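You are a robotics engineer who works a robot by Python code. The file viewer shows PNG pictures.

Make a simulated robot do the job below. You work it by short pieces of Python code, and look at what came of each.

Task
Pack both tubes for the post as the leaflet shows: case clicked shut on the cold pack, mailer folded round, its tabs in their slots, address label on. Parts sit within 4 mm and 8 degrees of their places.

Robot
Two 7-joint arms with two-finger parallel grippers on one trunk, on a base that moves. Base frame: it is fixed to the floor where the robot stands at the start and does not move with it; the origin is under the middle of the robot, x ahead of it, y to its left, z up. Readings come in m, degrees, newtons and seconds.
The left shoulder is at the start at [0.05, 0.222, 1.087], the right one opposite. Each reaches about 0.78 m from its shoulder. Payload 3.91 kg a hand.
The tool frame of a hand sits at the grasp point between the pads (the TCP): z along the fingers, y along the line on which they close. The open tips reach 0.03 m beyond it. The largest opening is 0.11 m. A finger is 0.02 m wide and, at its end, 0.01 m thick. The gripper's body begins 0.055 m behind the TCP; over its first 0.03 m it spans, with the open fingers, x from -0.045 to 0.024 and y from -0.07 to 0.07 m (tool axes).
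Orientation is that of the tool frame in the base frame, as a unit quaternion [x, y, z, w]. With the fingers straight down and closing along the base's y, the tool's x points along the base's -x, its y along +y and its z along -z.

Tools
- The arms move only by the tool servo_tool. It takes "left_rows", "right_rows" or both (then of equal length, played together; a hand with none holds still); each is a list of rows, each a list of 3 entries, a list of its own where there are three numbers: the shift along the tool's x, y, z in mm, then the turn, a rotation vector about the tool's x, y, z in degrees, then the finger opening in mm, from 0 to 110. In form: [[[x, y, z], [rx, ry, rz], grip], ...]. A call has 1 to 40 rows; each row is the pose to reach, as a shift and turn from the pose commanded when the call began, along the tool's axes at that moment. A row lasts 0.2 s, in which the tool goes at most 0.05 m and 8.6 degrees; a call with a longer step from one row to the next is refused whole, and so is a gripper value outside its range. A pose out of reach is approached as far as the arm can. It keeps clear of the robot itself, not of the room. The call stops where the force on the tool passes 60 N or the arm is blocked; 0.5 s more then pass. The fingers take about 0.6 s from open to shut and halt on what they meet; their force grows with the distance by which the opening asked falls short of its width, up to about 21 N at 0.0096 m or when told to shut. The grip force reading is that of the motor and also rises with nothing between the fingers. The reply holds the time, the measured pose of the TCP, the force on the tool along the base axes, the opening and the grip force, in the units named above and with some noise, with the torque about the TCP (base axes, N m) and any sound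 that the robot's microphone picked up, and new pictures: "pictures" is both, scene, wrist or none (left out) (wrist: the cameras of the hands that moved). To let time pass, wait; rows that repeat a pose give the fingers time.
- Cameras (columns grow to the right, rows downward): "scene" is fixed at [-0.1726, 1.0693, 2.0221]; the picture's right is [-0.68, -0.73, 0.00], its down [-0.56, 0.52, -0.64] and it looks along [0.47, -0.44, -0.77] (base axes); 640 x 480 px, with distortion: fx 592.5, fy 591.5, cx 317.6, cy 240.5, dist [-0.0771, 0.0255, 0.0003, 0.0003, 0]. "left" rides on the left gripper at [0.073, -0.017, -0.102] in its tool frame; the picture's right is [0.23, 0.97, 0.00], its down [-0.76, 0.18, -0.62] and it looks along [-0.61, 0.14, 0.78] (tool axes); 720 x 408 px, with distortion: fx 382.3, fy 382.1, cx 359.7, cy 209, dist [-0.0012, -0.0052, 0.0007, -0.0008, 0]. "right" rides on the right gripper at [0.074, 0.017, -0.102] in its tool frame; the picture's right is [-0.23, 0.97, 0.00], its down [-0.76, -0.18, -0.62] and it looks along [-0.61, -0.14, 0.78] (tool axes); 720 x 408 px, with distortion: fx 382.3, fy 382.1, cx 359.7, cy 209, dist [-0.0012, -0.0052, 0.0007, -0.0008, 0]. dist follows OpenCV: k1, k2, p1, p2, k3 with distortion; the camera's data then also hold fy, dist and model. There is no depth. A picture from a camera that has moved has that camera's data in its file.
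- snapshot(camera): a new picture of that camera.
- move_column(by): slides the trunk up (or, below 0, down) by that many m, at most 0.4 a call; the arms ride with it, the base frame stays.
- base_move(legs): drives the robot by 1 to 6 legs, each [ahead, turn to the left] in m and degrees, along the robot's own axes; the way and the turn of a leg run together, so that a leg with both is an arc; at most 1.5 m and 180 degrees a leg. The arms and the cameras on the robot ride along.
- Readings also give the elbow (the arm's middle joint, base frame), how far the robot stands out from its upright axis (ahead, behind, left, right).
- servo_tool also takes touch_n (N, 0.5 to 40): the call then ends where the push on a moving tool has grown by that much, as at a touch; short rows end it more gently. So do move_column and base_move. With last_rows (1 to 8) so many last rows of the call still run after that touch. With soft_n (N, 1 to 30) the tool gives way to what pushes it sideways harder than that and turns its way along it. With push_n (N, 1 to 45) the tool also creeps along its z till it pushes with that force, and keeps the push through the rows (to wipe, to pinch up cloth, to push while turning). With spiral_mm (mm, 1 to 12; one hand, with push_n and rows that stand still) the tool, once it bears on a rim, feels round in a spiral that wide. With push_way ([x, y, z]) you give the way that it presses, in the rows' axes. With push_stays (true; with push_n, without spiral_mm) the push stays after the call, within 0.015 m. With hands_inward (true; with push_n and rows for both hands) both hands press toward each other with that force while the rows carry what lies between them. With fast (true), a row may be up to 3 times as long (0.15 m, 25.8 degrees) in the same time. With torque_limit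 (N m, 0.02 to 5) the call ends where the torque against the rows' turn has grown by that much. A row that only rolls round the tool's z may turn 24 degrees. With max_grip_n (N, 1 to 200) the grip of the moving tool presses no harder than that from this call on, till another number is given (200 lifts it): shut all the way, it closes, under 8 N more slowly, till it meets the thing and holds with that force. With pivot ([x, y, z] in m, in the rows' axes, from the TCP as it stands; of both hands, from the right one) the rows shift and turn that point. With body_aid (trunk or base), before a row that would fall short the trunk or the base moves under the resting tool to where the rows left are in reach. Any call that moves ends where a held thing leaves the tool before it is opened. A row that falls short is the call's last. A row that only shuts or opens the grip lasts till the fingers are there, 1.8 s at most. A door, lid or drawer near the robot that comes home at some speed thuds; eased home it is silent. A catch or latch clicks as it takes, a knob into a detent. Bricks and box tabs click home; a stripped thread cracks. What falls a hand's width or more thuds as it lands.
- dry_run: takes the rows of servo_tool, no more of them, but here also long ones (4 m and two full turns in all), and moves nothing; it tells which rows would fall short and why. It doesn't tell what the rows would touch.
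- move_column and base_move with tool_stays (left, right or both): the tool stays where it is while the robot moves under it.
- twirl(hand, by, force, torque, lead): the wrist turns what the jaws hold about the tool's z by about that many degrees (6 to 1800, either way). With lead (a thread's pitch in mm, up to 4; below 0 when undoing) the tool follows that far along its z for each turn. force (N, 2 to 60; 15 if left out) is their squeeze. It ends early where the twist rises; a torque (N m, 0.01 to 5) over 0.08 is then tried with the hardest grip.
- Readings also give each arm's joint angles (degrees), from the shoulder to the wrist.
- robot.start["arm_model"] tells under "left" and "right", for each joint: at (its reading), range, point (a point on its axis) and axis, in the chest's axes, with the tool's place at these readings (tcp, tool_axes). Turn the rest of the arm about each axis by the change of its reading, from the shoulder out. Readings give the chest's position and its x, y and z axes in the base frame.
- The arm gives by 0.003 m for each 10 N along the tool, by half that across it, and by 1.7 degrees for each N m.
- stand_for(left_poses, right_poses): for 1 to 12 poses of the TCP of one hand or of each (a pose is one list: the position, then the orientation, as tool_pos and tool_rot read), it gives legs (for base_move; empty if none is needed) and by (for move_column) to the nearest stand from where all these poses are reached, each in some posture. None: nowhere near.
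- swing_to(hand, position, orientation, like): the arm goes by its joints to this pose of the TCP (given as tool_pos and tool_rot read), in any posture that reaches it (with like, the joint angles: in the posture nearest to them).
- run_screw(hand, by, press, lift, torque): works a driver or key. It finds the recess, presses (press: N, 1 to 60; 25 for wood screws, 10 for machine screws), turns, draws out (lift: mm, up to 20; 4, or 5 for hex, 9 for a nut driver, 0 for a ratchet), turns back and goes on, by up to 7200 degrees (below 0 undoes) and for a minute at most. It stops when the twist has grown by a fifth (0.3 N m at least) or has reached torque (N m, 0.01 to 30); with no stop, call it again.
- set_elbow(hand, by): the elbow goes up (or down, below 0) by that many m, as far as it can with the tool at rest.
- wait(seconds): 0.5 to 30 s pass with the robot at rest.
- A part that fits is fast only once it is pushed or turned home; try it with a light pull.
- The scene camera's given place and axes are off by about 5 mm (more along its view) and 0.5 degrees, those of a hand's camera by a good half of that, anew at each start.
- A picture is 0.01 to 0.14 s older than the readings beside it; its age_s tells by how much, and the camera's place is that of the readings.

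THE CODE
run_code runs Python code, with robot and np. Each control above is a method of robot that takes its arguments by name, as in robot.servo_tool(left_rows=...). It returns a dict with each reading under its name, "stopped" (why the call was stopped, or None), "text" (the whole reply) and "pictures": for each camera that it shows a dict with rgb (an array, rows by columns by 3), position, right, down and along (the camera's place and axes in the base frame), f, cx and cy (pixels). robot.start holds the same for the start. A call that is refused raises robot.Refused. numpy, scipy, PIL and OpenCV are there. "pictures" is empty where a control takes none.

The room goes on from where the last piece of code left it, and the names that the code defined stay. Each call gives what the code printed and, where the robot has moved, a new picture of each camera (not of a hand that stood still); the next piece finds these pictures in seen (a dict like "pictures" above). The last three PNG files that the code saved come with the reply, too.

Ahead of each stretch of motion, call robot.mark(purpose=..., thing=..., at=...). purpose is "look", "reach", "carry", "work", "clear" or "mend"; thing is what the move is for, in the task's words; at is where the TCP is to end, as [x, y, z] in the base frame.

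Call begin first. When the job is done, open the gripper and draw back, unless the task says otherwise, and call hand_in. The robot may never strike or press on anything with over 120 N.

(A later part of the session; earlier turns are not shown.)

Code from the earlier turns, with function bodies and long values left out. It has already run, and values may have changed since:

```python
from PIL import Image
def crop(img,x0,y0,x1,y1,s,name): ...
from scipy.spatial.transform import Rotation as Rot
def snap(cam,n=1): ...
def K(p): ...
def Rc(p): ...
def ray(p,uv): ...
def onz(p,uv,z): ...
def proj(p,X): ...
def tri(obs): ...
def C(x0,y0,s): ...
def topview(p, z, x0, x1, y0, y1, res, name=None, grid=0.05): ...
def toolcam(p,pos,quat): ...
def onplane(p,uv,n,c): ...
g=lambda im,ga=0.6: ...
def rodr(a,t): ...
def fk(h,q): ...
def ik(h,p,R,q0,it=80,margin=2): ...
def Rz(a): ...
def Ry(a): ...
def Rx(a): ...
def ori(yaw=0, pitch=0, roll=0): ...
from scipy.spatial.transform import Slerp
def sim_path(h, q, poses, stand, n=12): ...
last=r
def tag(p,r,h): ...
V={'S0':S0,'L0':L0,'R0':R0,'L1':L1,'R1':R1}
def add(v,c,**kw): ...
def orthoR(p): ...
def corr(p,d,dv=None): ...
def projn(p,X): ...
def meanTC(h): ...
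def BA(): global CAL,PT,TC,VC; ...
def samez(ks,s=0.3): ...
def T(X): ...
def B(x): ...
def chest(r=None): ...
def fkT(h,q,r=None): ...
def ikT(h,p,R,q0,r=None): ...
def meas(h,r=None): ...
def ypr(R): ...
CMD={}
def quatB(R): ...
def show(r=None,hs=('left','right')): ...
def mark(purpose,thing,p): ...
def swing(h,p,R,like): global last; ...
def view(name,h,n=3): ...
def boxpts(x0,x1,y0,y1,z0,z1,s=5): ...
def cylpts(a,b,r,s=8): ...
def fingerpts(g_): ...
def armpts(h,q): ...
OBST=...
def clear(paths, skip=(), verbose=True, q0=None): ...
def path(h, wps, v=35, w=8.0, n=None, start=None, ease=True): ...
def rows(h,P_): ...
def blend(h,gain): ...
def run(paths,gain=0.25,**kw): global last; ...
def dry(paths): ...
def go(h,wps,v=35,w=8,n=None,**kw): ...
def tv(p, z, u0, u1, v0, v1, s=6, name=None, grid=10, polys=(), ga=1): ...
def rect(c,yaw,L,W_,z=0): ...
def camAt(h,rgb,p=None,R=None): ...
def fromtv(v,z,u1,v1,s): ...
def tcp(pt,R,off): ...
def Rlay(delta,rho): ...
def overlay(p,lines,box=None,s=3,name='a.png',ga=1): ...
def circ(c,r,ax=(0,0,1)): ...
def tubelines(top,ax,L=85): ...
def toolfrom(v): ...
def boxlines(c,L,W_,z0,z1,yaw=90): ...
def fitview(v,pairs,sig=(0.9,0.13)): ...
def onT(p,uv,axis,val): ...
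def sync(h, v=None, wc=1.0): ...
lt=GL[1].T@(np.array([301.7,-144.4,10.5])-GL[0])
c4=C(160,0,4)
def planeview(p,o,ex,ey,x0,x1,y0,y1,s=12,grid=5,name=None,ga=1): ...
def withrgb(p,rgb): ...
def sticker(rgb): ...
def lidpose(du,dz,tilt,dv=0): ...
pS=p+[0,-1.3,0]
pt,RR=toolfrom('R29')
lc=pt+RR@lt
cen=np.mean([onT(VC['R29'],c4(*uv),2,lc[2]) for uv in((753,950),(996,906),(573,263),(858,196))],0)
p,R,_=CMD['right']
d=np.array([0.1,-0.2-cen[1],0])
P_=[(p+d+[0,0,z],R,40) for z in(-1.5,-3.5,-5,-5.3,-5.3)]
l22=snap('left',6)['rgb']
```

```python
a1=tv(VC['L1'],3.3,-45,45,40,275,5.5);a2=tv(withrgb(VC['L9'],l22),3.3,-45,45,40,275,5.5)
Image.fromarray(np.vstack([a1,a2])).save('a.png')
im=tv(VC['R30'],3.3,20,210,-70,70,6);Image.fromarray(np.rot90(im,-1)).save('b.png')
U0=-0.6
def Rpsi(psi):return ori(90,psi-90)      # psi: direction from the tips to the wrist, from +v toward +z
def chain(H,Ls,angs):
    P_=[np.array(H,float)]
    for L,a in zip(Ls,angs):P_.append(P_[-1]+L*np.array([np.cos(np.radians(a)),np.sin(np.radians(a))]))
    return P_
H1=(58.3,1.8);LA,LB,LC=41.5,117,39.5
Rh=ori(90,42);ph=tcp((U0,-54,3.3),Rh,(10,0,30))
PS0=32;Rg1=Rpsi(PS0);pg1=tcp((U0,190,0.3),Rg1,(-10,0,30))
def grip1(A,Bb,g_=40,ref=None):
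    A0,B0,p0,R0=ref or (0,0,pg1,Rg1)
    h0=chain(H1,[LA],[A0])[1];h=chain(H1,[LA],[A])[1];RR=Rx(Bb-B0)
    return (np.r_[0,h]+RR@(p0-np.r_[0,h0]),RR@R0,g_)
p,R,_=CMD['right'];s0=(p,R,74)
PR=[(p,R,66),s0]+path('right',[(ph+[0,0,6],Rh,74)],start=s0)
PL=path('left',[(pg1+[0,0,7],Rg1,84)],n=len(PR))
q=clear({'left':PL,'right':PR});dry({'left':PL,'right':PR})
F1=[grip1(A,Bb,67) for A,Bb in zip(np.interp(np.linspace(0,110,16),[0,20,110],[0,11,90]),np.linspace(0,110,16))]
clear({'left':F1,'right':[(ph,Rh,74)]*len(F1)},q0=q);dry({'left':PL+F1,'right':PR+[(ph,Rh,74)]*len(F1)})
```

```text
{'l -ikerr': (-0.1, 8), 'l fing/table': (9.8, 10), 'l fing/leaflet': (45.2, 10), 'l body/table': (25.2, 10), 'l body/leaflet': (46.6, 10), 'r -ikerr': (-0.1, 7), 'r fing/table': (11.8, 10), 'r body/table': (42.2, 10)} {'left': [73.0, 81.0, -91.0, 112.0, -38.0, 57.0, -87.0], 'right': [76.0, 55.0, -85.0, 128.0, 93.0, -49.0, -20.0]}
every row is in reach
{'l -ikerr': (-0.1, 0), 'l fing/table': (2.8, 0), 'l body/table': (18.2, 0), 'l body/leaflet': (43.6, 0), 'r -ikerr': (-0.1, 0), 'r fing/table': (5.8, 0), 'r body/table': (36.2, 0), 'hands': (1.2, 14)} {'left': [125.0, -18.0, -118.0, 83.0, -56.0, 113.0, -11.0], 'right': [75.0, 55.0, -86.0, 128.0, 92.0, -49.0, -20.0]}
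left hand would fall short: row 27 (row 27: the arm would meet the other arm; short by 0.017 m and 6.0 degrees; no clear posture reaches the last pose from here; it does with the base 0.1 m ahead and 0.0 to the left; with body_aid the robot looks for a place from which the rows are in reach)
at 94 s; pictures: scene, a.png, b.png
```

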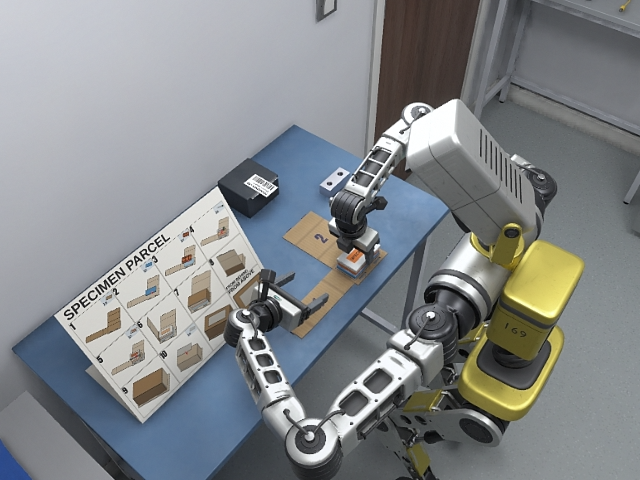

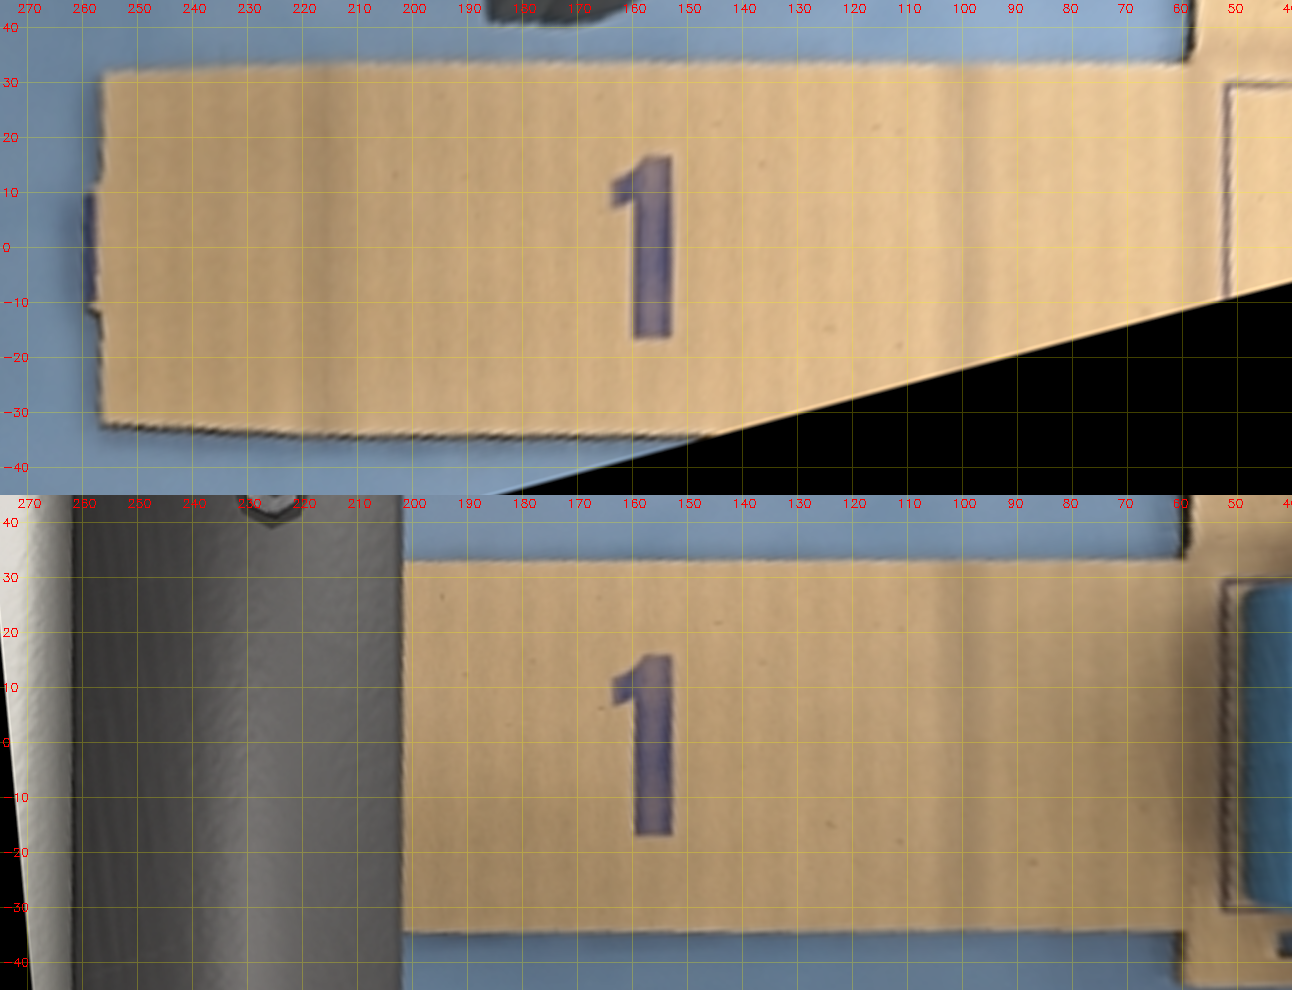

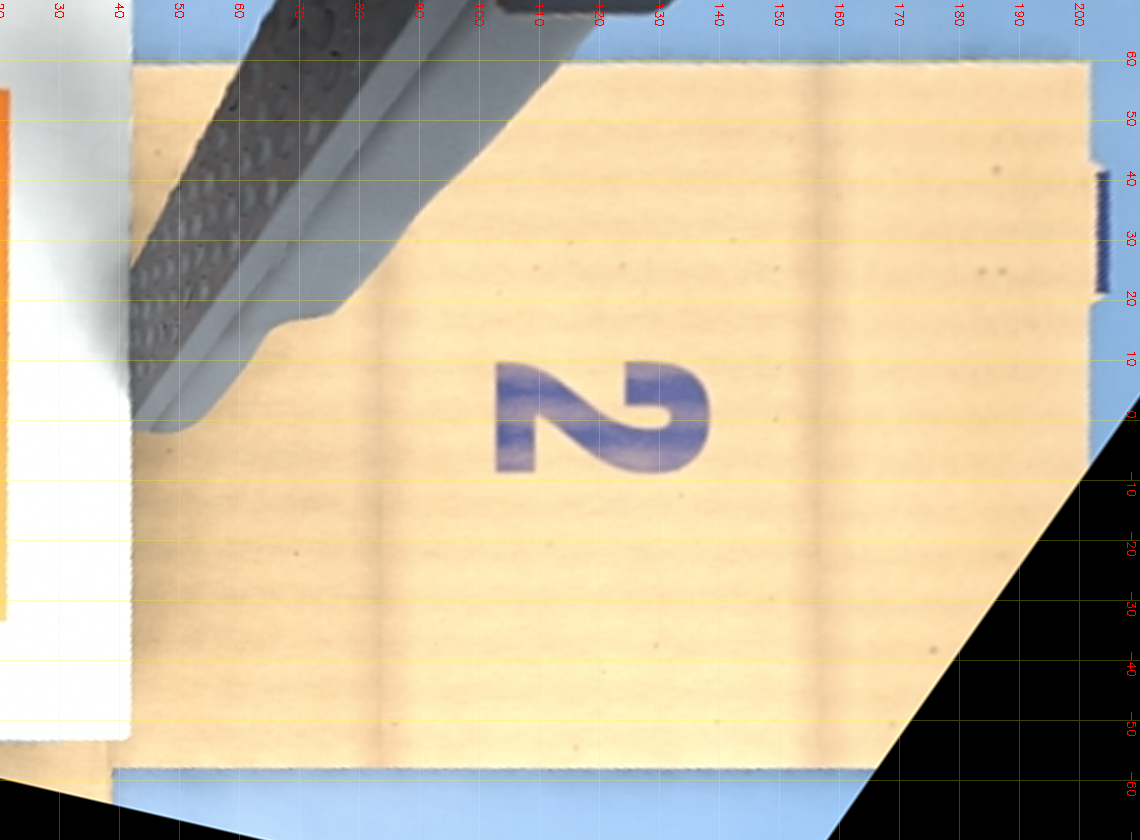

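```python
Rh=Rz(25)@Rx(38)@ori(180);print(Rh.round(2))
low=min([(x,y,30) for x in(0,) for y in(-10,10)],key=lambda c:(Rh@c)[2]);print(low)
ph=tcp((98,-40,3.3),Rh,low)
p,R,_=CMD['right'];s0=(p,R,72)
PR=[(p,R,66),s0]+path('right',[(p+[0,0,22],R,72),(ph+[-25,5,48],Slerp([0,1],Rot.from_matrix([R,Rh]))(.65).as_matrix(),10),(ph+[0,0,6],Rh,0)],start=s0)
PL=[tuple(CMD['left'])]*6+path('left',[(pg1+[0,0,7],Rg1,84)],n=len(PR)-6)
OBST['stack']=boxpts(-31,29,-51,51,3,38,3)
q=clear({'left':PL,'right':PR});print(len(PR));dry({'left':PL,'right':PR})
F1=[grip1(A,Bb,67) for A,Bb in zip(np.interp(np.linspace(0,120,17),[0,20,110,120],[0,11,90,90]),np.linspace(0,120,17))]
q2=clear({'left':F1,'right':[(ph,Rh,0)]*len(F1)},q0=q);dry({'left':PL+F1,'right':PR+[(ph,Rh,0)]*len(F1)})
ref=(90,180,tcp((U0,-32,43),Rpsi(95),(0,0,25)),Rpsi(95))
F2=[grip1(90,Bb,67,ref) for Bb in np.linspace(100,180,9)]
clear({'left':F2,'right':[(ph,Rh,0)]*len(F2)},q0=q2)
```

```text
[[ 0.91  0.33 -0.26]
 [ 0.42 -0.71  0.56]
 [-0.   -0.62 -0.79]]
(0, 10, 30)
{'l -ikerr': (-0.1, 7), 'l fing/table': (9.8, 19), 'l fing/leaflet': (45.2, 19), 'l body/table': (25.2, 19), 'l body/leaflet': (46.6, 19), 'r -ikerr': (-0.1, 19), 'r fing/table': (11.8, 19), 'r fing/stack': (2.9, 0), 'r body/rack': (38.0, 19)} {'left': [73.0, 81.0, -91.0, 112.0, -38.0, 57.0, -87.0], 'right': [76.0, 34.0, -77.0, 89.0, 111.0, -76.0, -152.0]}
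20
every row is in reach
{'l -ikerr': (-28.6, 16), 'l fing/table': (2.8, 0), 'l body/table': (18.2, 0), 'l body/leaflet': (43.6, 0), 'r -ikerr': (-0.1, 0), 'r fing/table': (5.8, 0), 'r body/table': (44.5, 16), 'r body/rack': (34.8, 0), 'hands': (9.4, 16)} {'left': [125.0, -21.0, -120.0, 83.0, -57.0, 113.0, -11.0], 'right': [75.0, 34.0, -77.0, 89.0, 111.0, -75.0, -153.0]}
left hand would fall short: row 37 (row 37: joint 6 at its end (1 is at the shoulder); short by 0.014 m and 8.0 degrees; no clear posture reaches the last pose from here; with body_aid the robot looks for a place from which the rows are in reach)
{'l -ikerr': (-0.1, 4), 'l fing/table': (39.6, 8), 'l fing/stack': (3.1, 8), 'r -ikerr': (-0.1, 0), 'r fing/table': (5.8, 0), 'r body/table': (44.5, 8), 'r body/rack': (34.8, 0), 'hands': (5.6, 8)} {'left': [122.0, 3.0, -115.0, 103.0, -61.0, 68.0, -6.0], 'right': [75.0, 34.0, -77.0, 89.0, 111.0, -75.0, -153.0]}
at 94 s; pictures: scene
```

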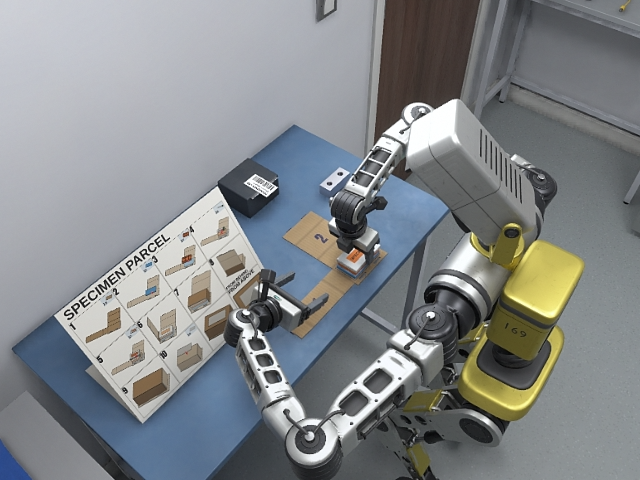

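```python
ph=tcp((118,-40,3.3),Rh,low)
p,R,_=CMD['right'];s0=(p,R,72)
PR=[(p,R,66),s0]+path('right',[(p+[0,0,22],R,72),(ph+[-30,5,48],Slerp([0,1],Rot.from_matrix([R,Rh]))(.65).as_matrix(),10),(ph+[0,0,5],Rh,0)],start=s0)
sync('left','L9')
PL=[tuple(CMD['left'])]*6+path('left',[(pg1+[0,0,7],Rg1,84)],n=len(PR)-6)
q=clear({'left':PL,'right':PR})
mark('reach','flap 1 of the mailer',pg1)
run({'left':PL,'right':PR},gain=0)
view('R31','right');view('L22','left');sync('left','L22');sync('right','R31')
print('left corner',CMD['left'][0]+CMD['left'][1]@[-10,0,30],'right',CMD['right'][0]+CMD['right'][1]@low)
tv(camAt('left',VC['L22']['rgb']),3.3,-60,60,90,275,6,'a.png')
```

```text
sync left [ -0.7 213.6 113.6] [ 89.57 -67.88  -0.31]
{'l -ikerr': (-0.1, 7), 'l fing/table': (9.8, 19), 'l fing/leaflet': (45.2, 19), 'l body/table': (25.2, 19), 'l body/leaflet': (46.6, 19), 'r -ikerr': (-0.2, 19), 'r fing/table': (10.8, 19), 'r fing/stack': (2.9, 0), 'r body/table': (49.5, 19), 'r body/rack': (25.5, 19)} {'left': [73.0, 81.0, -91.0, 112.0, -38.0, 57.0, -87.0], 'right': [76.0, 31.0, -76.0, 83.0, 112.0, -78.0, -156.0]}
left meas-cmd [-0.1  1.1 -1.4] [-0.08 -0.17 -0.37]
right meas-cmd [-0.7 -2.7  0.8] [-0.05  0.11 -0.4 ]
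t 98.3 stopped None chest [-344.  -22.  227.]
left [ -0.7 211.3  30.3] [ 89.4 -58.1  -0.3] fk [ -0.6 210.8  31. ] F [ 0.4 -0.4 -0.9] M [0.   0.01 0.02] open 0.0842 0.0 q [ 72.  81. -89. 112. -38.  57. -87.]
right [121.8 -52.3  38.9] [-155.4    0.1  -38. ] fk [121.9 -50.3  37.6] F [0.2 0.8 0.1] M [-0.01  0.    0.  ] open 0.0 16.5 q [  76.   32.  -76.   83.  112.  -78. -155.]
left joints allow a turn about the tool's z of : [80.0, -260.0]
right joints allow a turn about the tool's z of : [350.0, -20.0]
sync left [ -0.5 210.4  30.9] [ 89.56 -58.09  -0.24]
sync right [122.4 -50.5  38.1] [-155.26    0.07  -38.02]
left corner [ -0.556 190.226   6.592] right [117.966 -40.89    8.315]
at 98 s; pictures: scene, right, left, a.png
```

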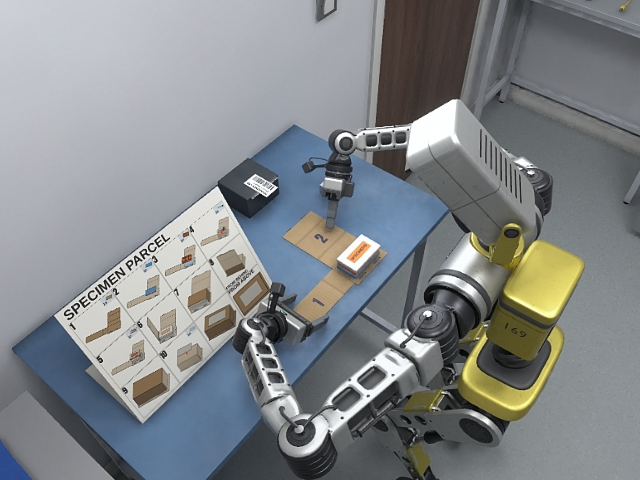

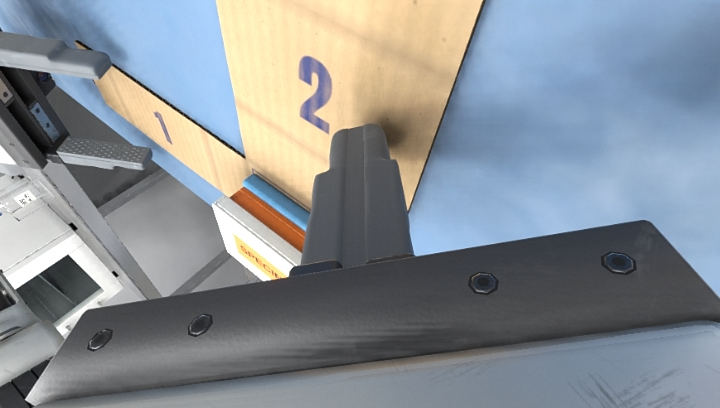

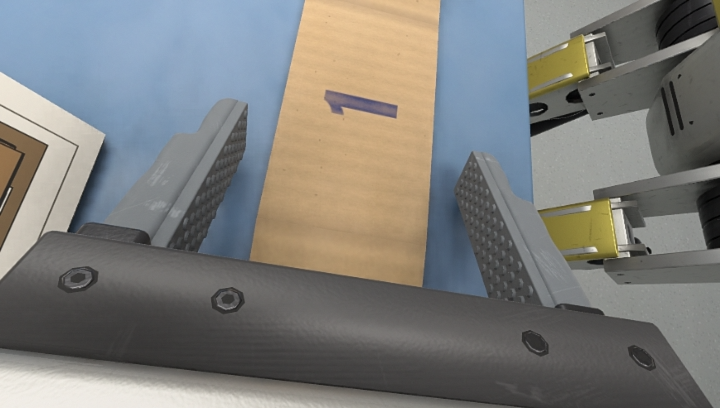

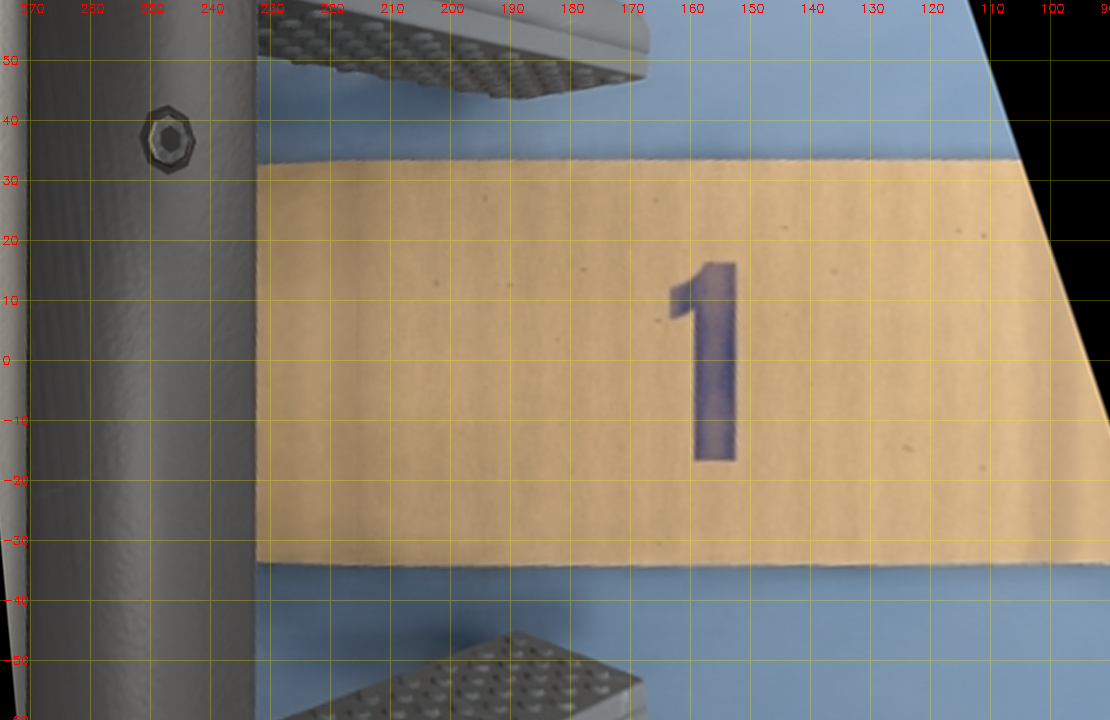

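```python
pr,Rr,_=CMD['right'];pl_,Rl_,_=CMD['left']
PR=[(pr+[0,0,-z],Rr,0) for z in(2.5,5,6.5,7.3,7.3,7.3)]
PL=[(pg1+[0,0,z],Rg1,gg) for z,gg in zip((4,1.8,0.5,-0.3,-0.3,-0.3),(80,76,76,76,76,76))]
run({'left':PL,'right':PR},gain=0)
```

```text
left meas-cmd [-0.7  0.4  1.2] [ 0.32 -0.06  0.39]
right meas-cmd [-0.6 -0.   1.7] [ 0.11 -0.2  -0.12]
t 99.5 stopped None chest [-344.  -22.  227.]
left [ -1.3 210.6  25.6] [ 90.3 -57.7  -0.1] fk [ -1.2 210.8  24.6] F [-0.5 -0.1  0.9] M [-0.05 -0.03 -0.01] open 0.0762 0.0 q [ 71.  80. -89. 112. -39.  56. -87.]
right [121.8 -50.5  32.5] [-155.4   -0.2  -38. ] fk [122.  -50.4  32. ] F [ 1.8 -1.6  4.7] M [-0.02  0.02  0.02] open 0.0 16.9 q [  76.   32.  -76.   83.  111.  -77. -156.]
left_mean force : [0.07, 0.39, 0.24]
right_mean force : [0.82, -0.93, 3.86]
left joints allow a turn about the tool's z of : [80.0, -260.0]
right joints allow a turn about the tool's z of : [350.0, -10.0]
at 100 s; pictures: scene, right, left
```

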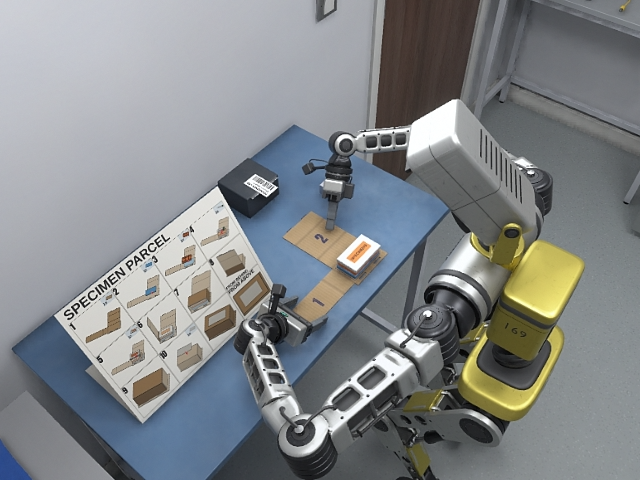

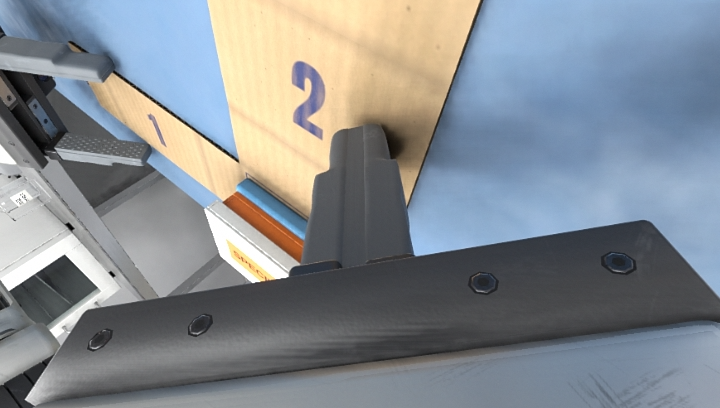

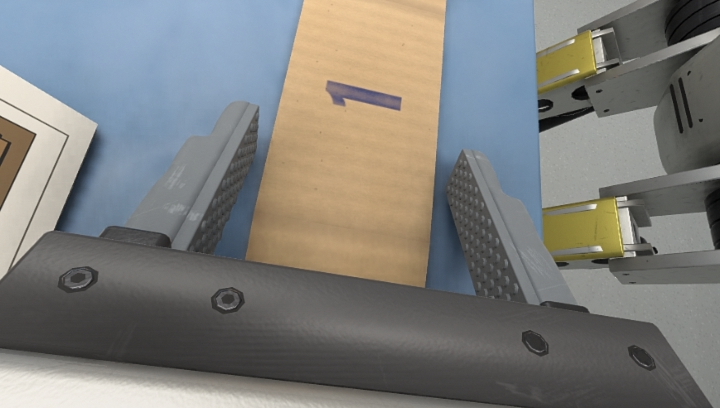

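```python
pz=pg1+[0.5,0,-1.3]
run({'left':[(pz,Rg1,76),(pz,Rg1,72),(pz,Rg1,68),(pz,Rg1,61.5),(pz,Rg1,61.5)]},gain=0)
view('L23','left');view('R32','right')
crop(VC['R32']['rgb'],0,20,260,220,5,'a.png')
```

```text
left meas-cmd [-1.1  0.4  2. ] [ 0.07 -0.01  0.28]
t 100.9 stopped None chest [-344.  -22.  227.]
left [ -1.2 210.6  25.4] [ 90.3 -57.9  -0. ] fk [ -0.9 211.   24.8] F [-0.5  1.1  4.4] M [-0.04  0.03  0.  ] open 0.0665 9.9 q [ 71.  80. -89. 112. -38.  56. -88.]
left_mean force : [-0.66, 0.85, 4.75]
right_mean force : [1.11, -0.79, 3.81]
left joints allow a turn about the tool's z of : [80.0, -260.0]
at 101 s; pictures: scene, left, a.png
```

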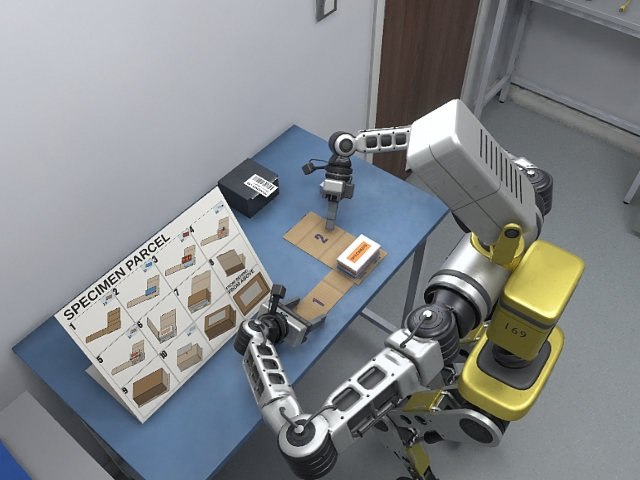

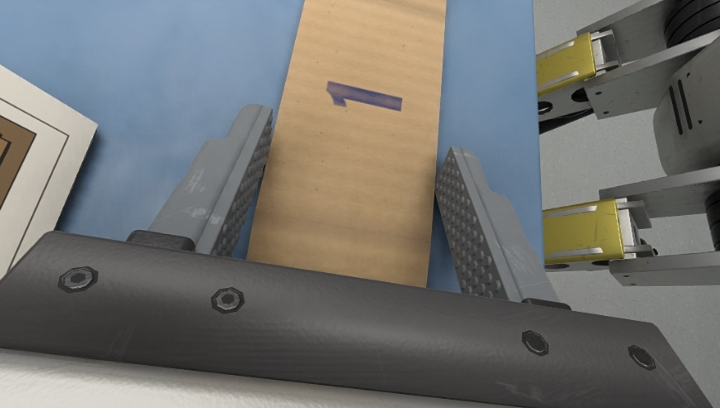

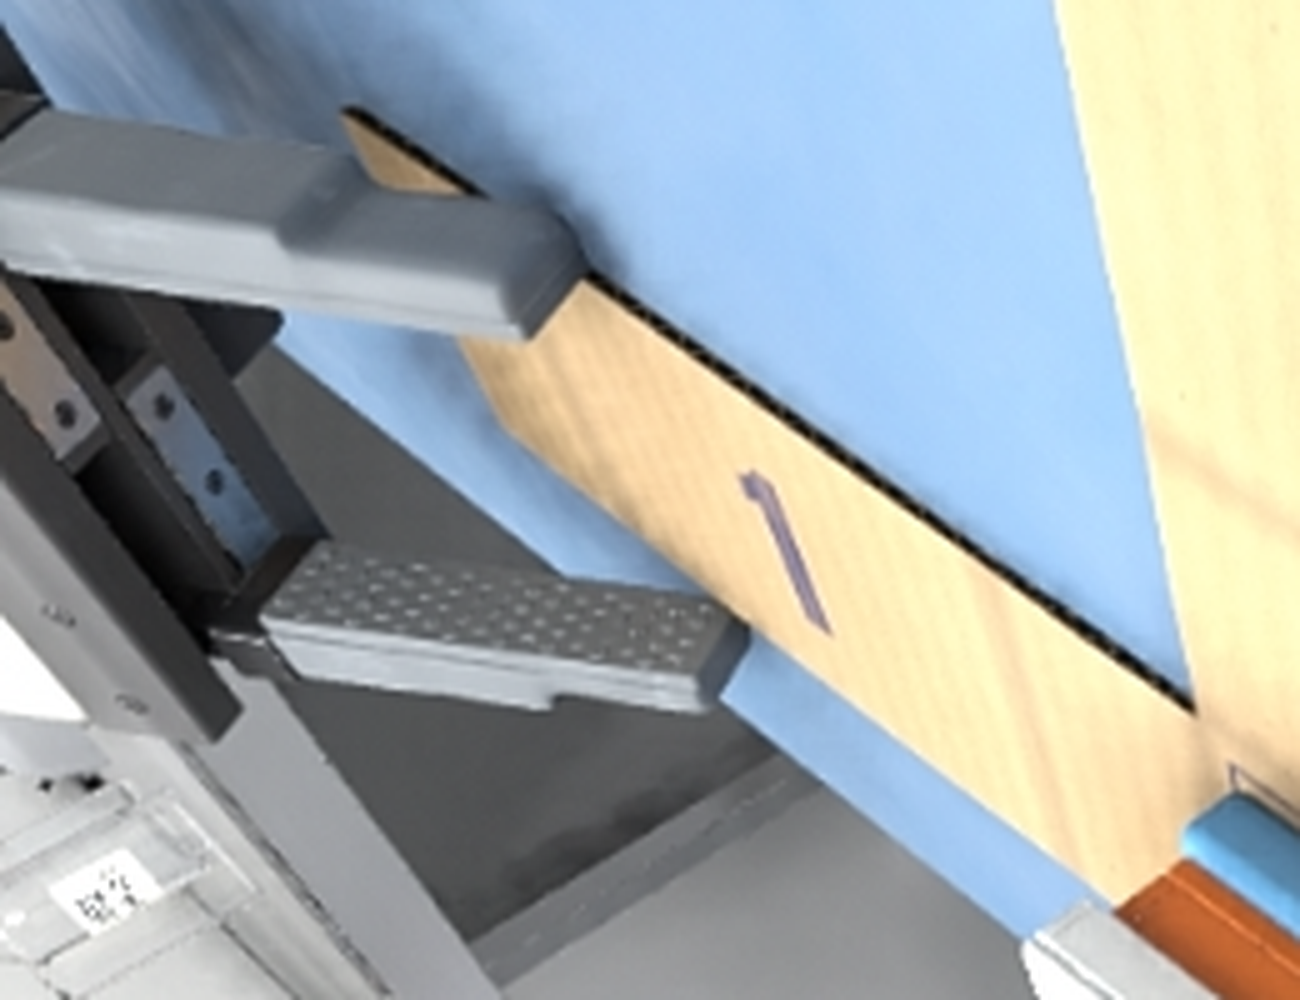

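```python
ref1=(0,0,pg1+[0.5,0,-0.25],Rg1)
AofB=lambda Bb:np.interp(Bb,[0,20,110],[0,11,90])
mark('work','flap 1 of the mailer',grip1(90,110,61.5,ref1)[0])
P_=[grip1(AofB(Bb),Bb,61.5,ref1) for Bb in(1.5,5,10,16,22,28,34,39,43,45)]
run({'left':P_},gain=0)
view('L24','left');view('R33','right')
def flaplines(angs,H=H1,Ls=(LA,LB,LC),us=(33.2,-34.4)):
    c=chain(H,Ls,angs);return [[(u,*x) for x in c] for u in us]+[[(u,*x) for u in us] for x in c[1:]]
overlay(VC['R33'],flaplines((AofB(45),45,45)),(0,60,340,330),4,'a.png')
```

```text
left meas-cmd [-0.7 -0.5  1.8] [0.64 0.28 0.37]
t 103.2 stopped None chest [-344.  -23.  230.]
left [ -0.8 154.6 120.2] [ 90.4 -12.4   0.3] fk [  0.5 155.2 119.7] F [-1.9  2.1  1. ] M [0.07 0.13 0.02] open 0.0664 10.3 q [100.  57. -85. 123. -73.  87. -24.]
left joints allow a turn about the tool's z of : [150.0, -200.0]
at 103 s; pictures: scene, left, a.png
```

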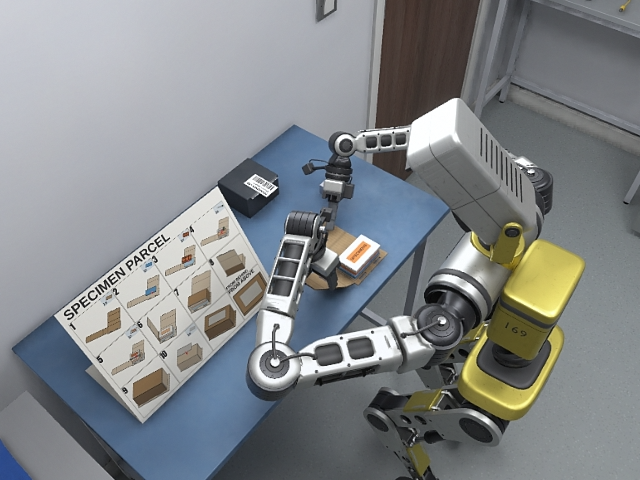

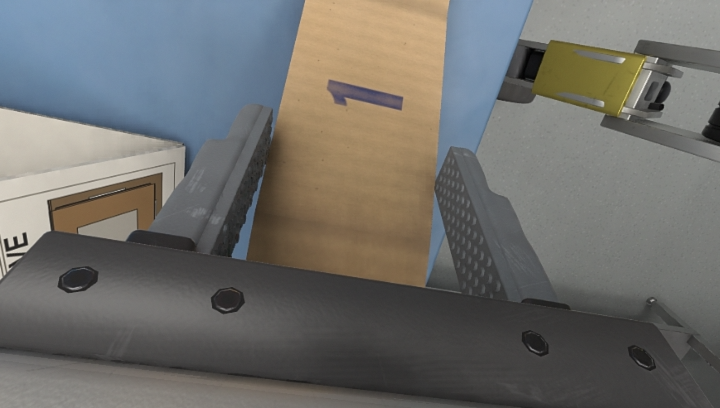

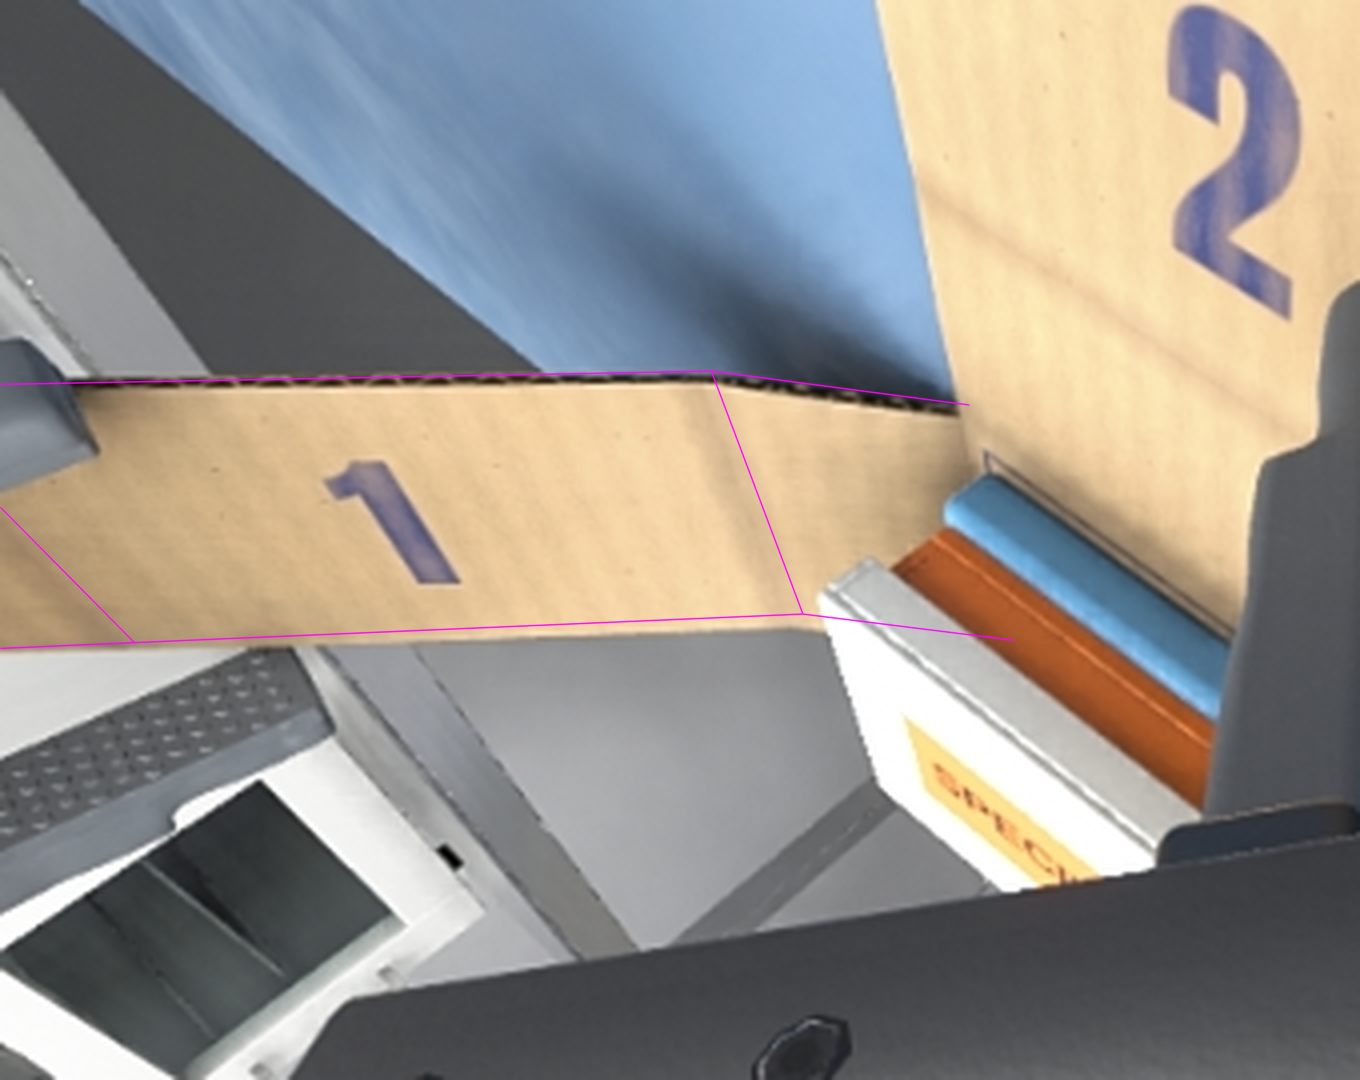

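```python
show(hs=['right'])
ref1=(0,0,pg1+[0.1,0,-0.25],Rg1)
P_=[grip1(AofB(Bb),Bb,61.5,ref1) for Bb in(48,54,60,66,72,78,84,90,95,99,101)]
dry({'left':P_})
run({'left':P_},gain=0);show(hs=['right'])
view('L25','left');view('R34','right')
overlay(VC['R34'],flaplines((AofB(101),101,101)),(0,100,340,370),4,'a.png')
overlay(withrgb(VC['S0'],snap('scene',4)['rgb']),flaplines((AofB(101),101,101)),(270,150,410,300),7,'b.png')
```

```text
t 103.2 stopped None chest [-344.  -23.  230.]
right [121.7 -50.1  33.5] [-155.4   -0.2  -38. ] fk [122.1 -51.4  31.8] F [ 0.  -0.5  4.9] M [ 0.04  0.02 -0.05] open 0.0 16.5 q [  75.   32.  -77.   83.  111.  -77. -156.]
left joints allow a turn about the tool's z of : [150.0, -200.0]
every row is in reach
left meas-cmd [-0.1  0.3 -0. ] [0.36 0.13 0.44]
t 105.8 stopped None chest [-344.  -22.  227.]
left [ -0.6  21.  146.9] [90.3 43.4  0.2] fk [  1.2  20.4 145.9] F [-2.3 -1.5  3.3] M [0.08 0.18 0.02] open 0.0664 9.6 q [ 128.   -9. -116.   90.  -56.  106.  -11.]
left joints allow a turn about the tool's z of : [160.0, -70.0]
t 105.8 stopped None chest [-344.  -22.  227.]
right [121.8 -50.   33.5] [-155.4   -0.2  -38. ] fk [122.3 -49.8  31.5] F [ 1.4 -0.2  3.9] M [-0.   -0.01 -0.03] open 0.0 16.3 q [  75.   32.  -76.   83.  111.  -77. -156.]
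left joints allow a turn about the tool's z of : [160.0, -70.0]
at 106 s; pictures: scene, left, a.png, b.png
```

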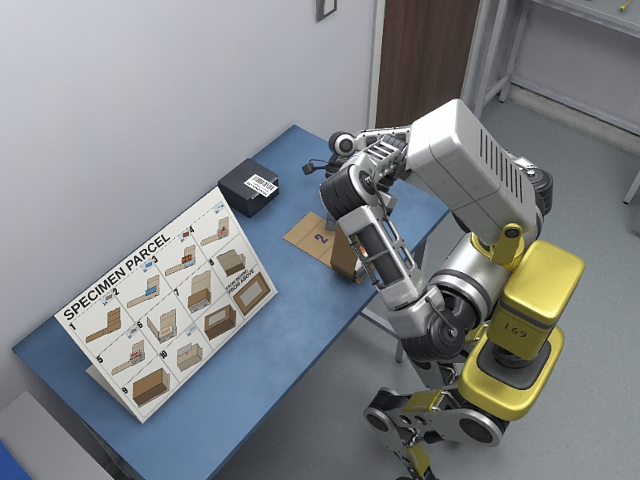

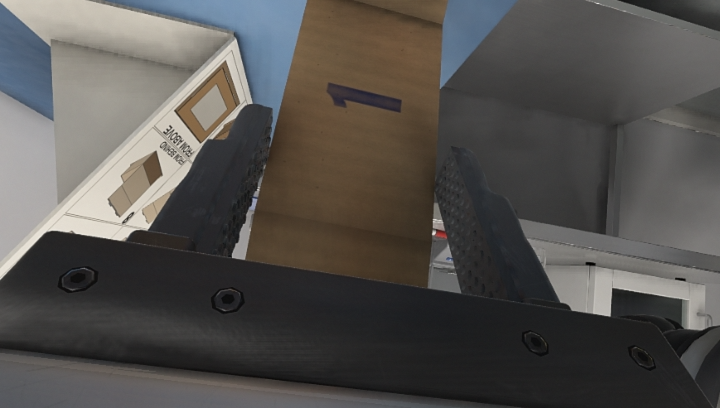

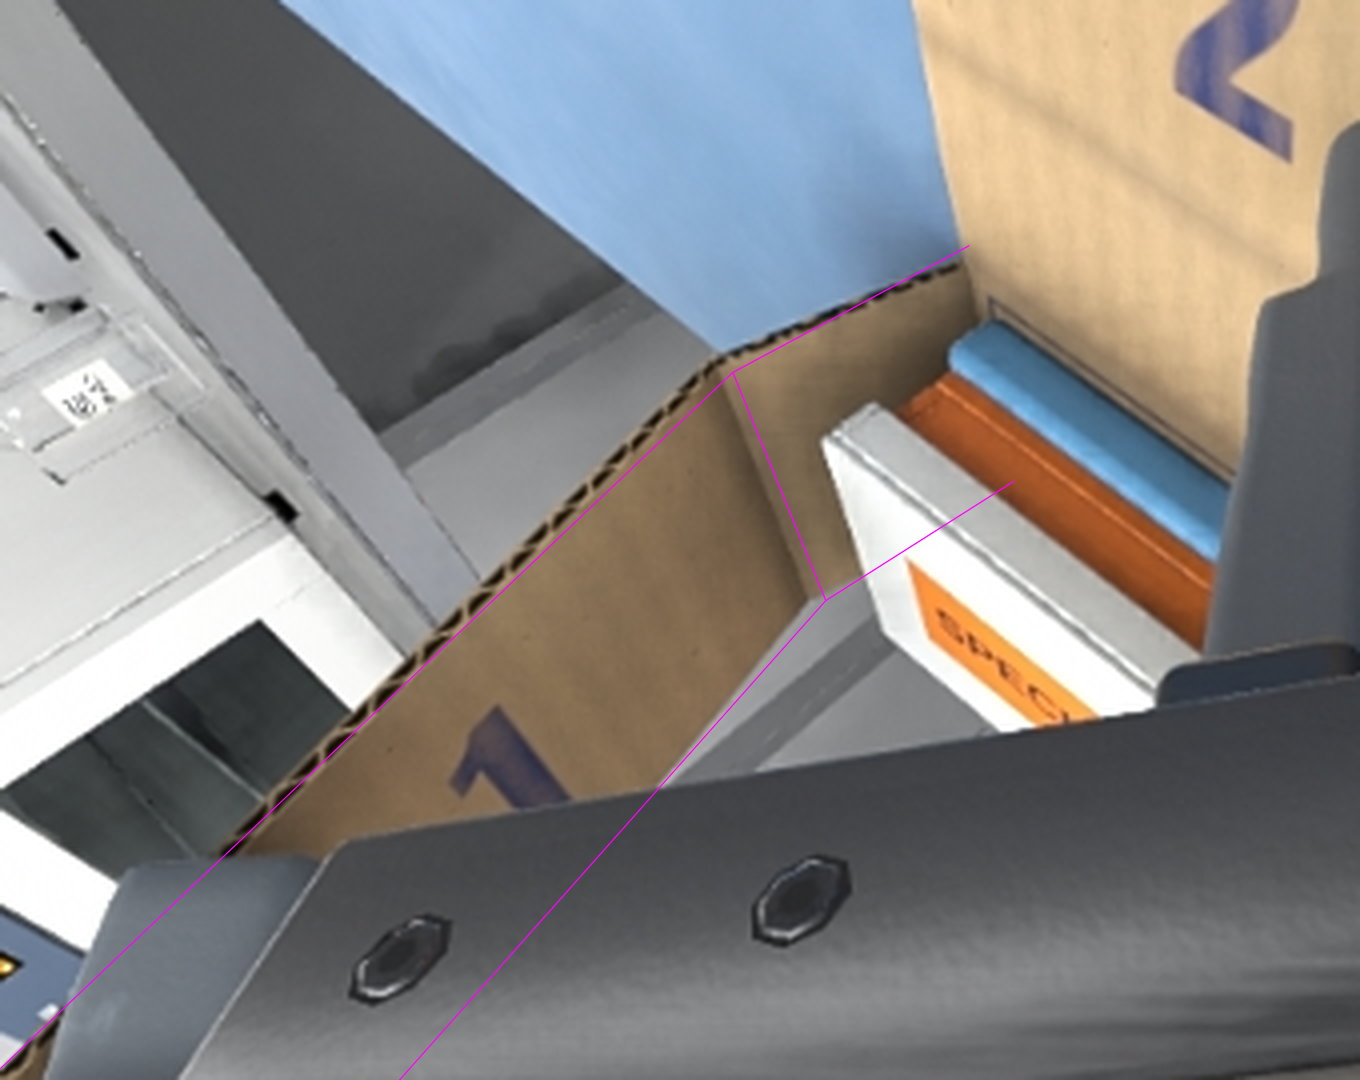

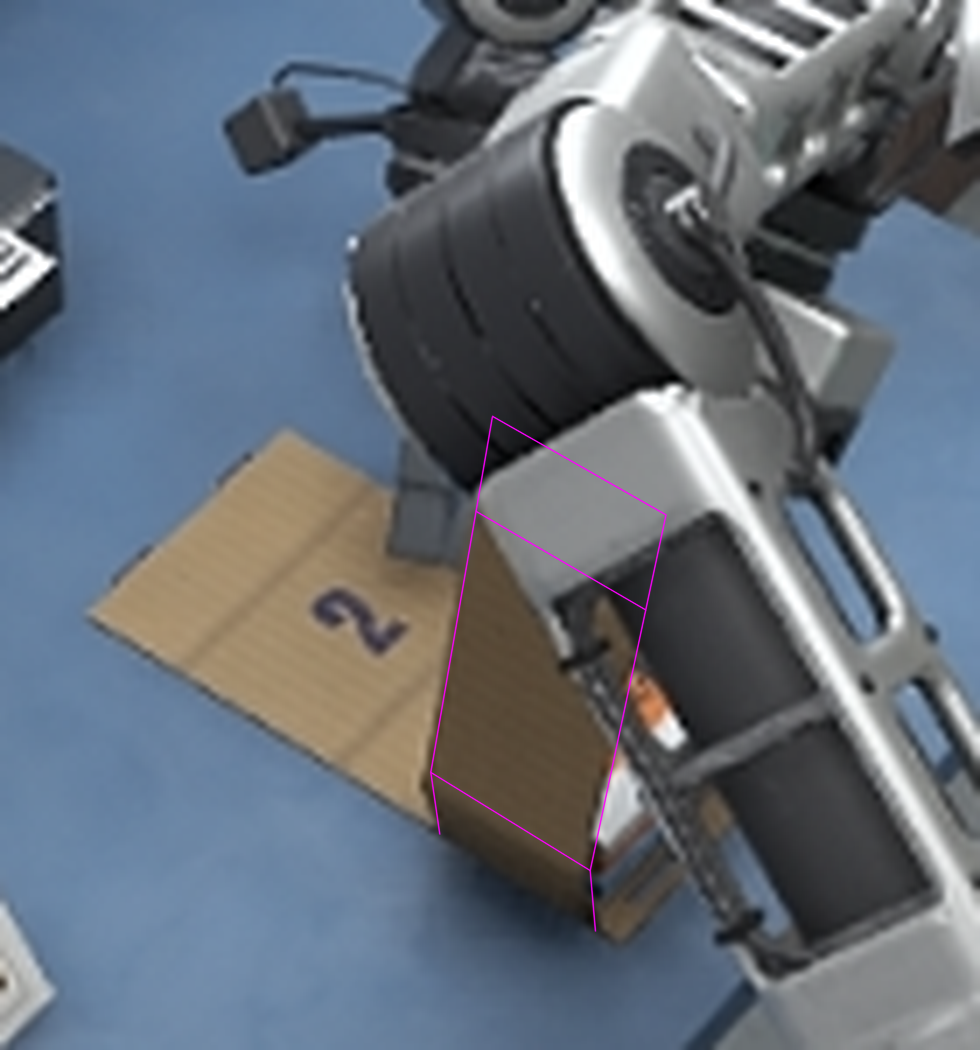

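```python
c5=C(0,20,5)
fitview('R32',[(T(PT['rectFL']),c5(1233,768)),(T(PT['inner']),c5(1195,717)),(T(PT['f1F']),c5(343,115))])
Rcam=VC['R32'];c6=C(0,100,4)
print('rectFL now',onT(Rcam,c6(991,299),2,3.4))
for uv in((722,357),(480,597),(232,846),(958,264),(840,311)):print(onT(Rcam,c6(*uv),0,33.0))
c7=C(0,60,4)
for uv in((712,380),(80,390),(955,408)):print(onT(Rcam,c7(*uv),0,33.0))
p,R,_=CMD['left'];print('grip',p+R@(Rg1.T@(np.array([U0,191.5,1.8])-(pg1+[0,0,-.25]))))
a1=planeview(withrgb(Rcam,V['R34']['rgb']),(33,0,0),(0,-1,0),(0,0,1),-100,10,-5,125,8,10,'a.png')
```

```text
R32 fit [ 0.44 -0.32  0.12  0.04 -0.   -0.07] res [-0.  -0.4  0.4  0.6 -0.3 -0.2]
rectFL now [28.317 51.62   3.4  ]
[33.    68.519 40.894]
[33.    57.705 87.357]
[ 33.     48.71  125.075]
[33.    57.541  4.227]
[33.    63.131 23.246]
[33.    92.768 24.155]
[ 33.    157.181  88.327]
[33.    60.521  2.158]
grip [ -0.5    46.507 132.921]
at 106 s; pictures: a.png
```

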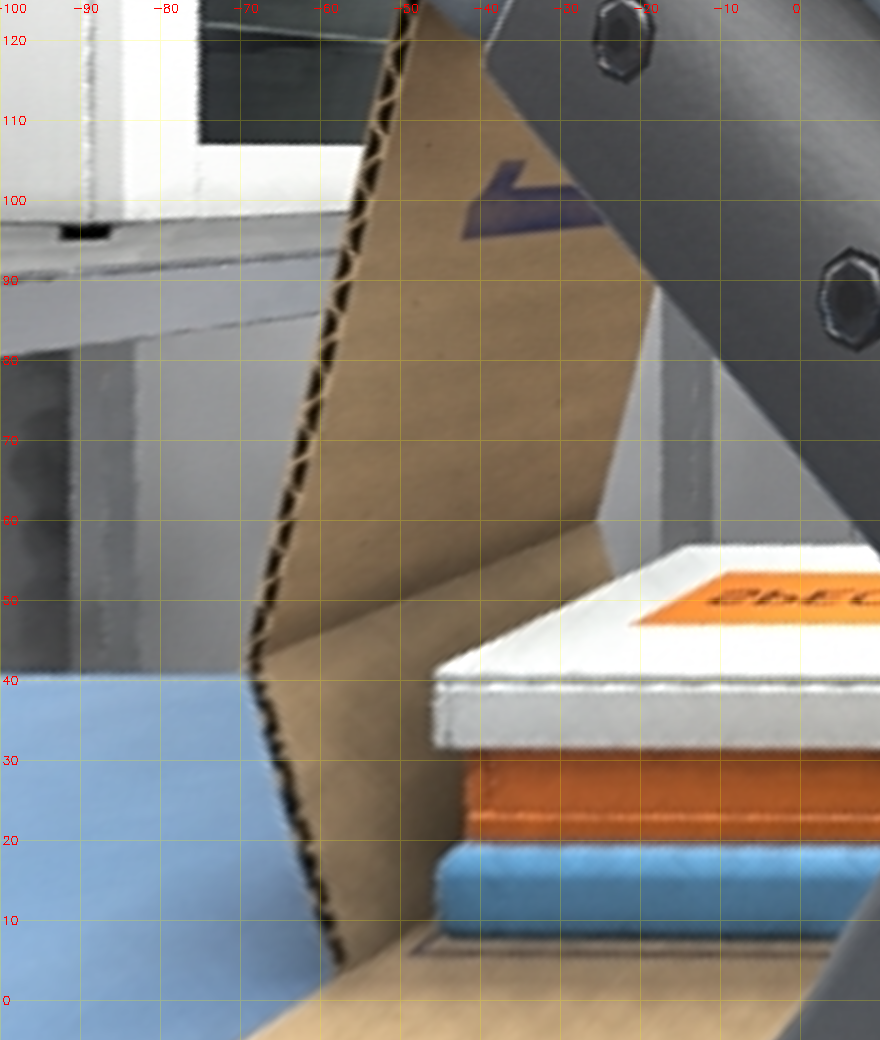

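```python
H1=(57.0,1.8);LA=41.8
p,R,_=CMD['left'];ref2=(74,103.3,p+[-0.7,-0.2,0.6],R)
P_=[grip1(A,Bb,61.5,ref2) for A,Bb in((78,104.3),(84,106),(89,107.5),(93,108.7),(94,109))]
dry({'left':P_})
run({'left':P_},gain=0)
def prof(name=None,rgb=None):
    return planeview(withrgb(Rcam,snap('right',2)['rgb'] if rgb is None else rgb),(32.3,0,0),(0,-1,0),(0,0,1),-130,20,-5,135,5,10,name)
a1=prof()
p,R,_=CMD['left']
run({'left':[(p,R,67),(p,R,71),(p,R,76)]},gain=0)
a2=prof();Image.fromarray(np.hstack([a1,a2])).save('a.png')
```

```text
every row is in reach
left meas-cmd [ 0.1 -0.6 -1.8] [ 0.13 -0.19  0.22]
t 107.3 stopped None chest [-343.  -22.  227.]
left [ -1.1  -4.8 141.9] [90.4 48.8 -0.3] fk [  0.6  -3.8 142.8] F [ 0.4  0.4 -1.4] M [-0.03 -0.11  0.2 ] open 0.0664 10.0 q [ 126.  -17. -117.   83.  -56.  111.  -11.]
left joints allow a turn about the tool's z of : [160.0, -30.0]
left meas-cmd [-0.2 -0.2 -0.2] [0.37 0.08 0.16]
t 108.4 stopped None chest [-343.  -22.  227.]
left [ -1.4  -4.3 143.5] [90.1 49.1  0.1] fk [ -0.4  -4.3 142.8] F [-0.5 -0.1 -0.1] M [-0.02  0.03 -0.03] open 0.0757 0.0 q [ 126.  -17. -117.   83.  -55.  112.  -11.]
left_mean force : [0.12, 0.04, -0.01]
right_mean force : [0.54, -0.02, 3.89]
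left joints allow a turn about the tool's z of : [160.0, -30.0]
at 108 s; pictures: scene, left, a.png
```

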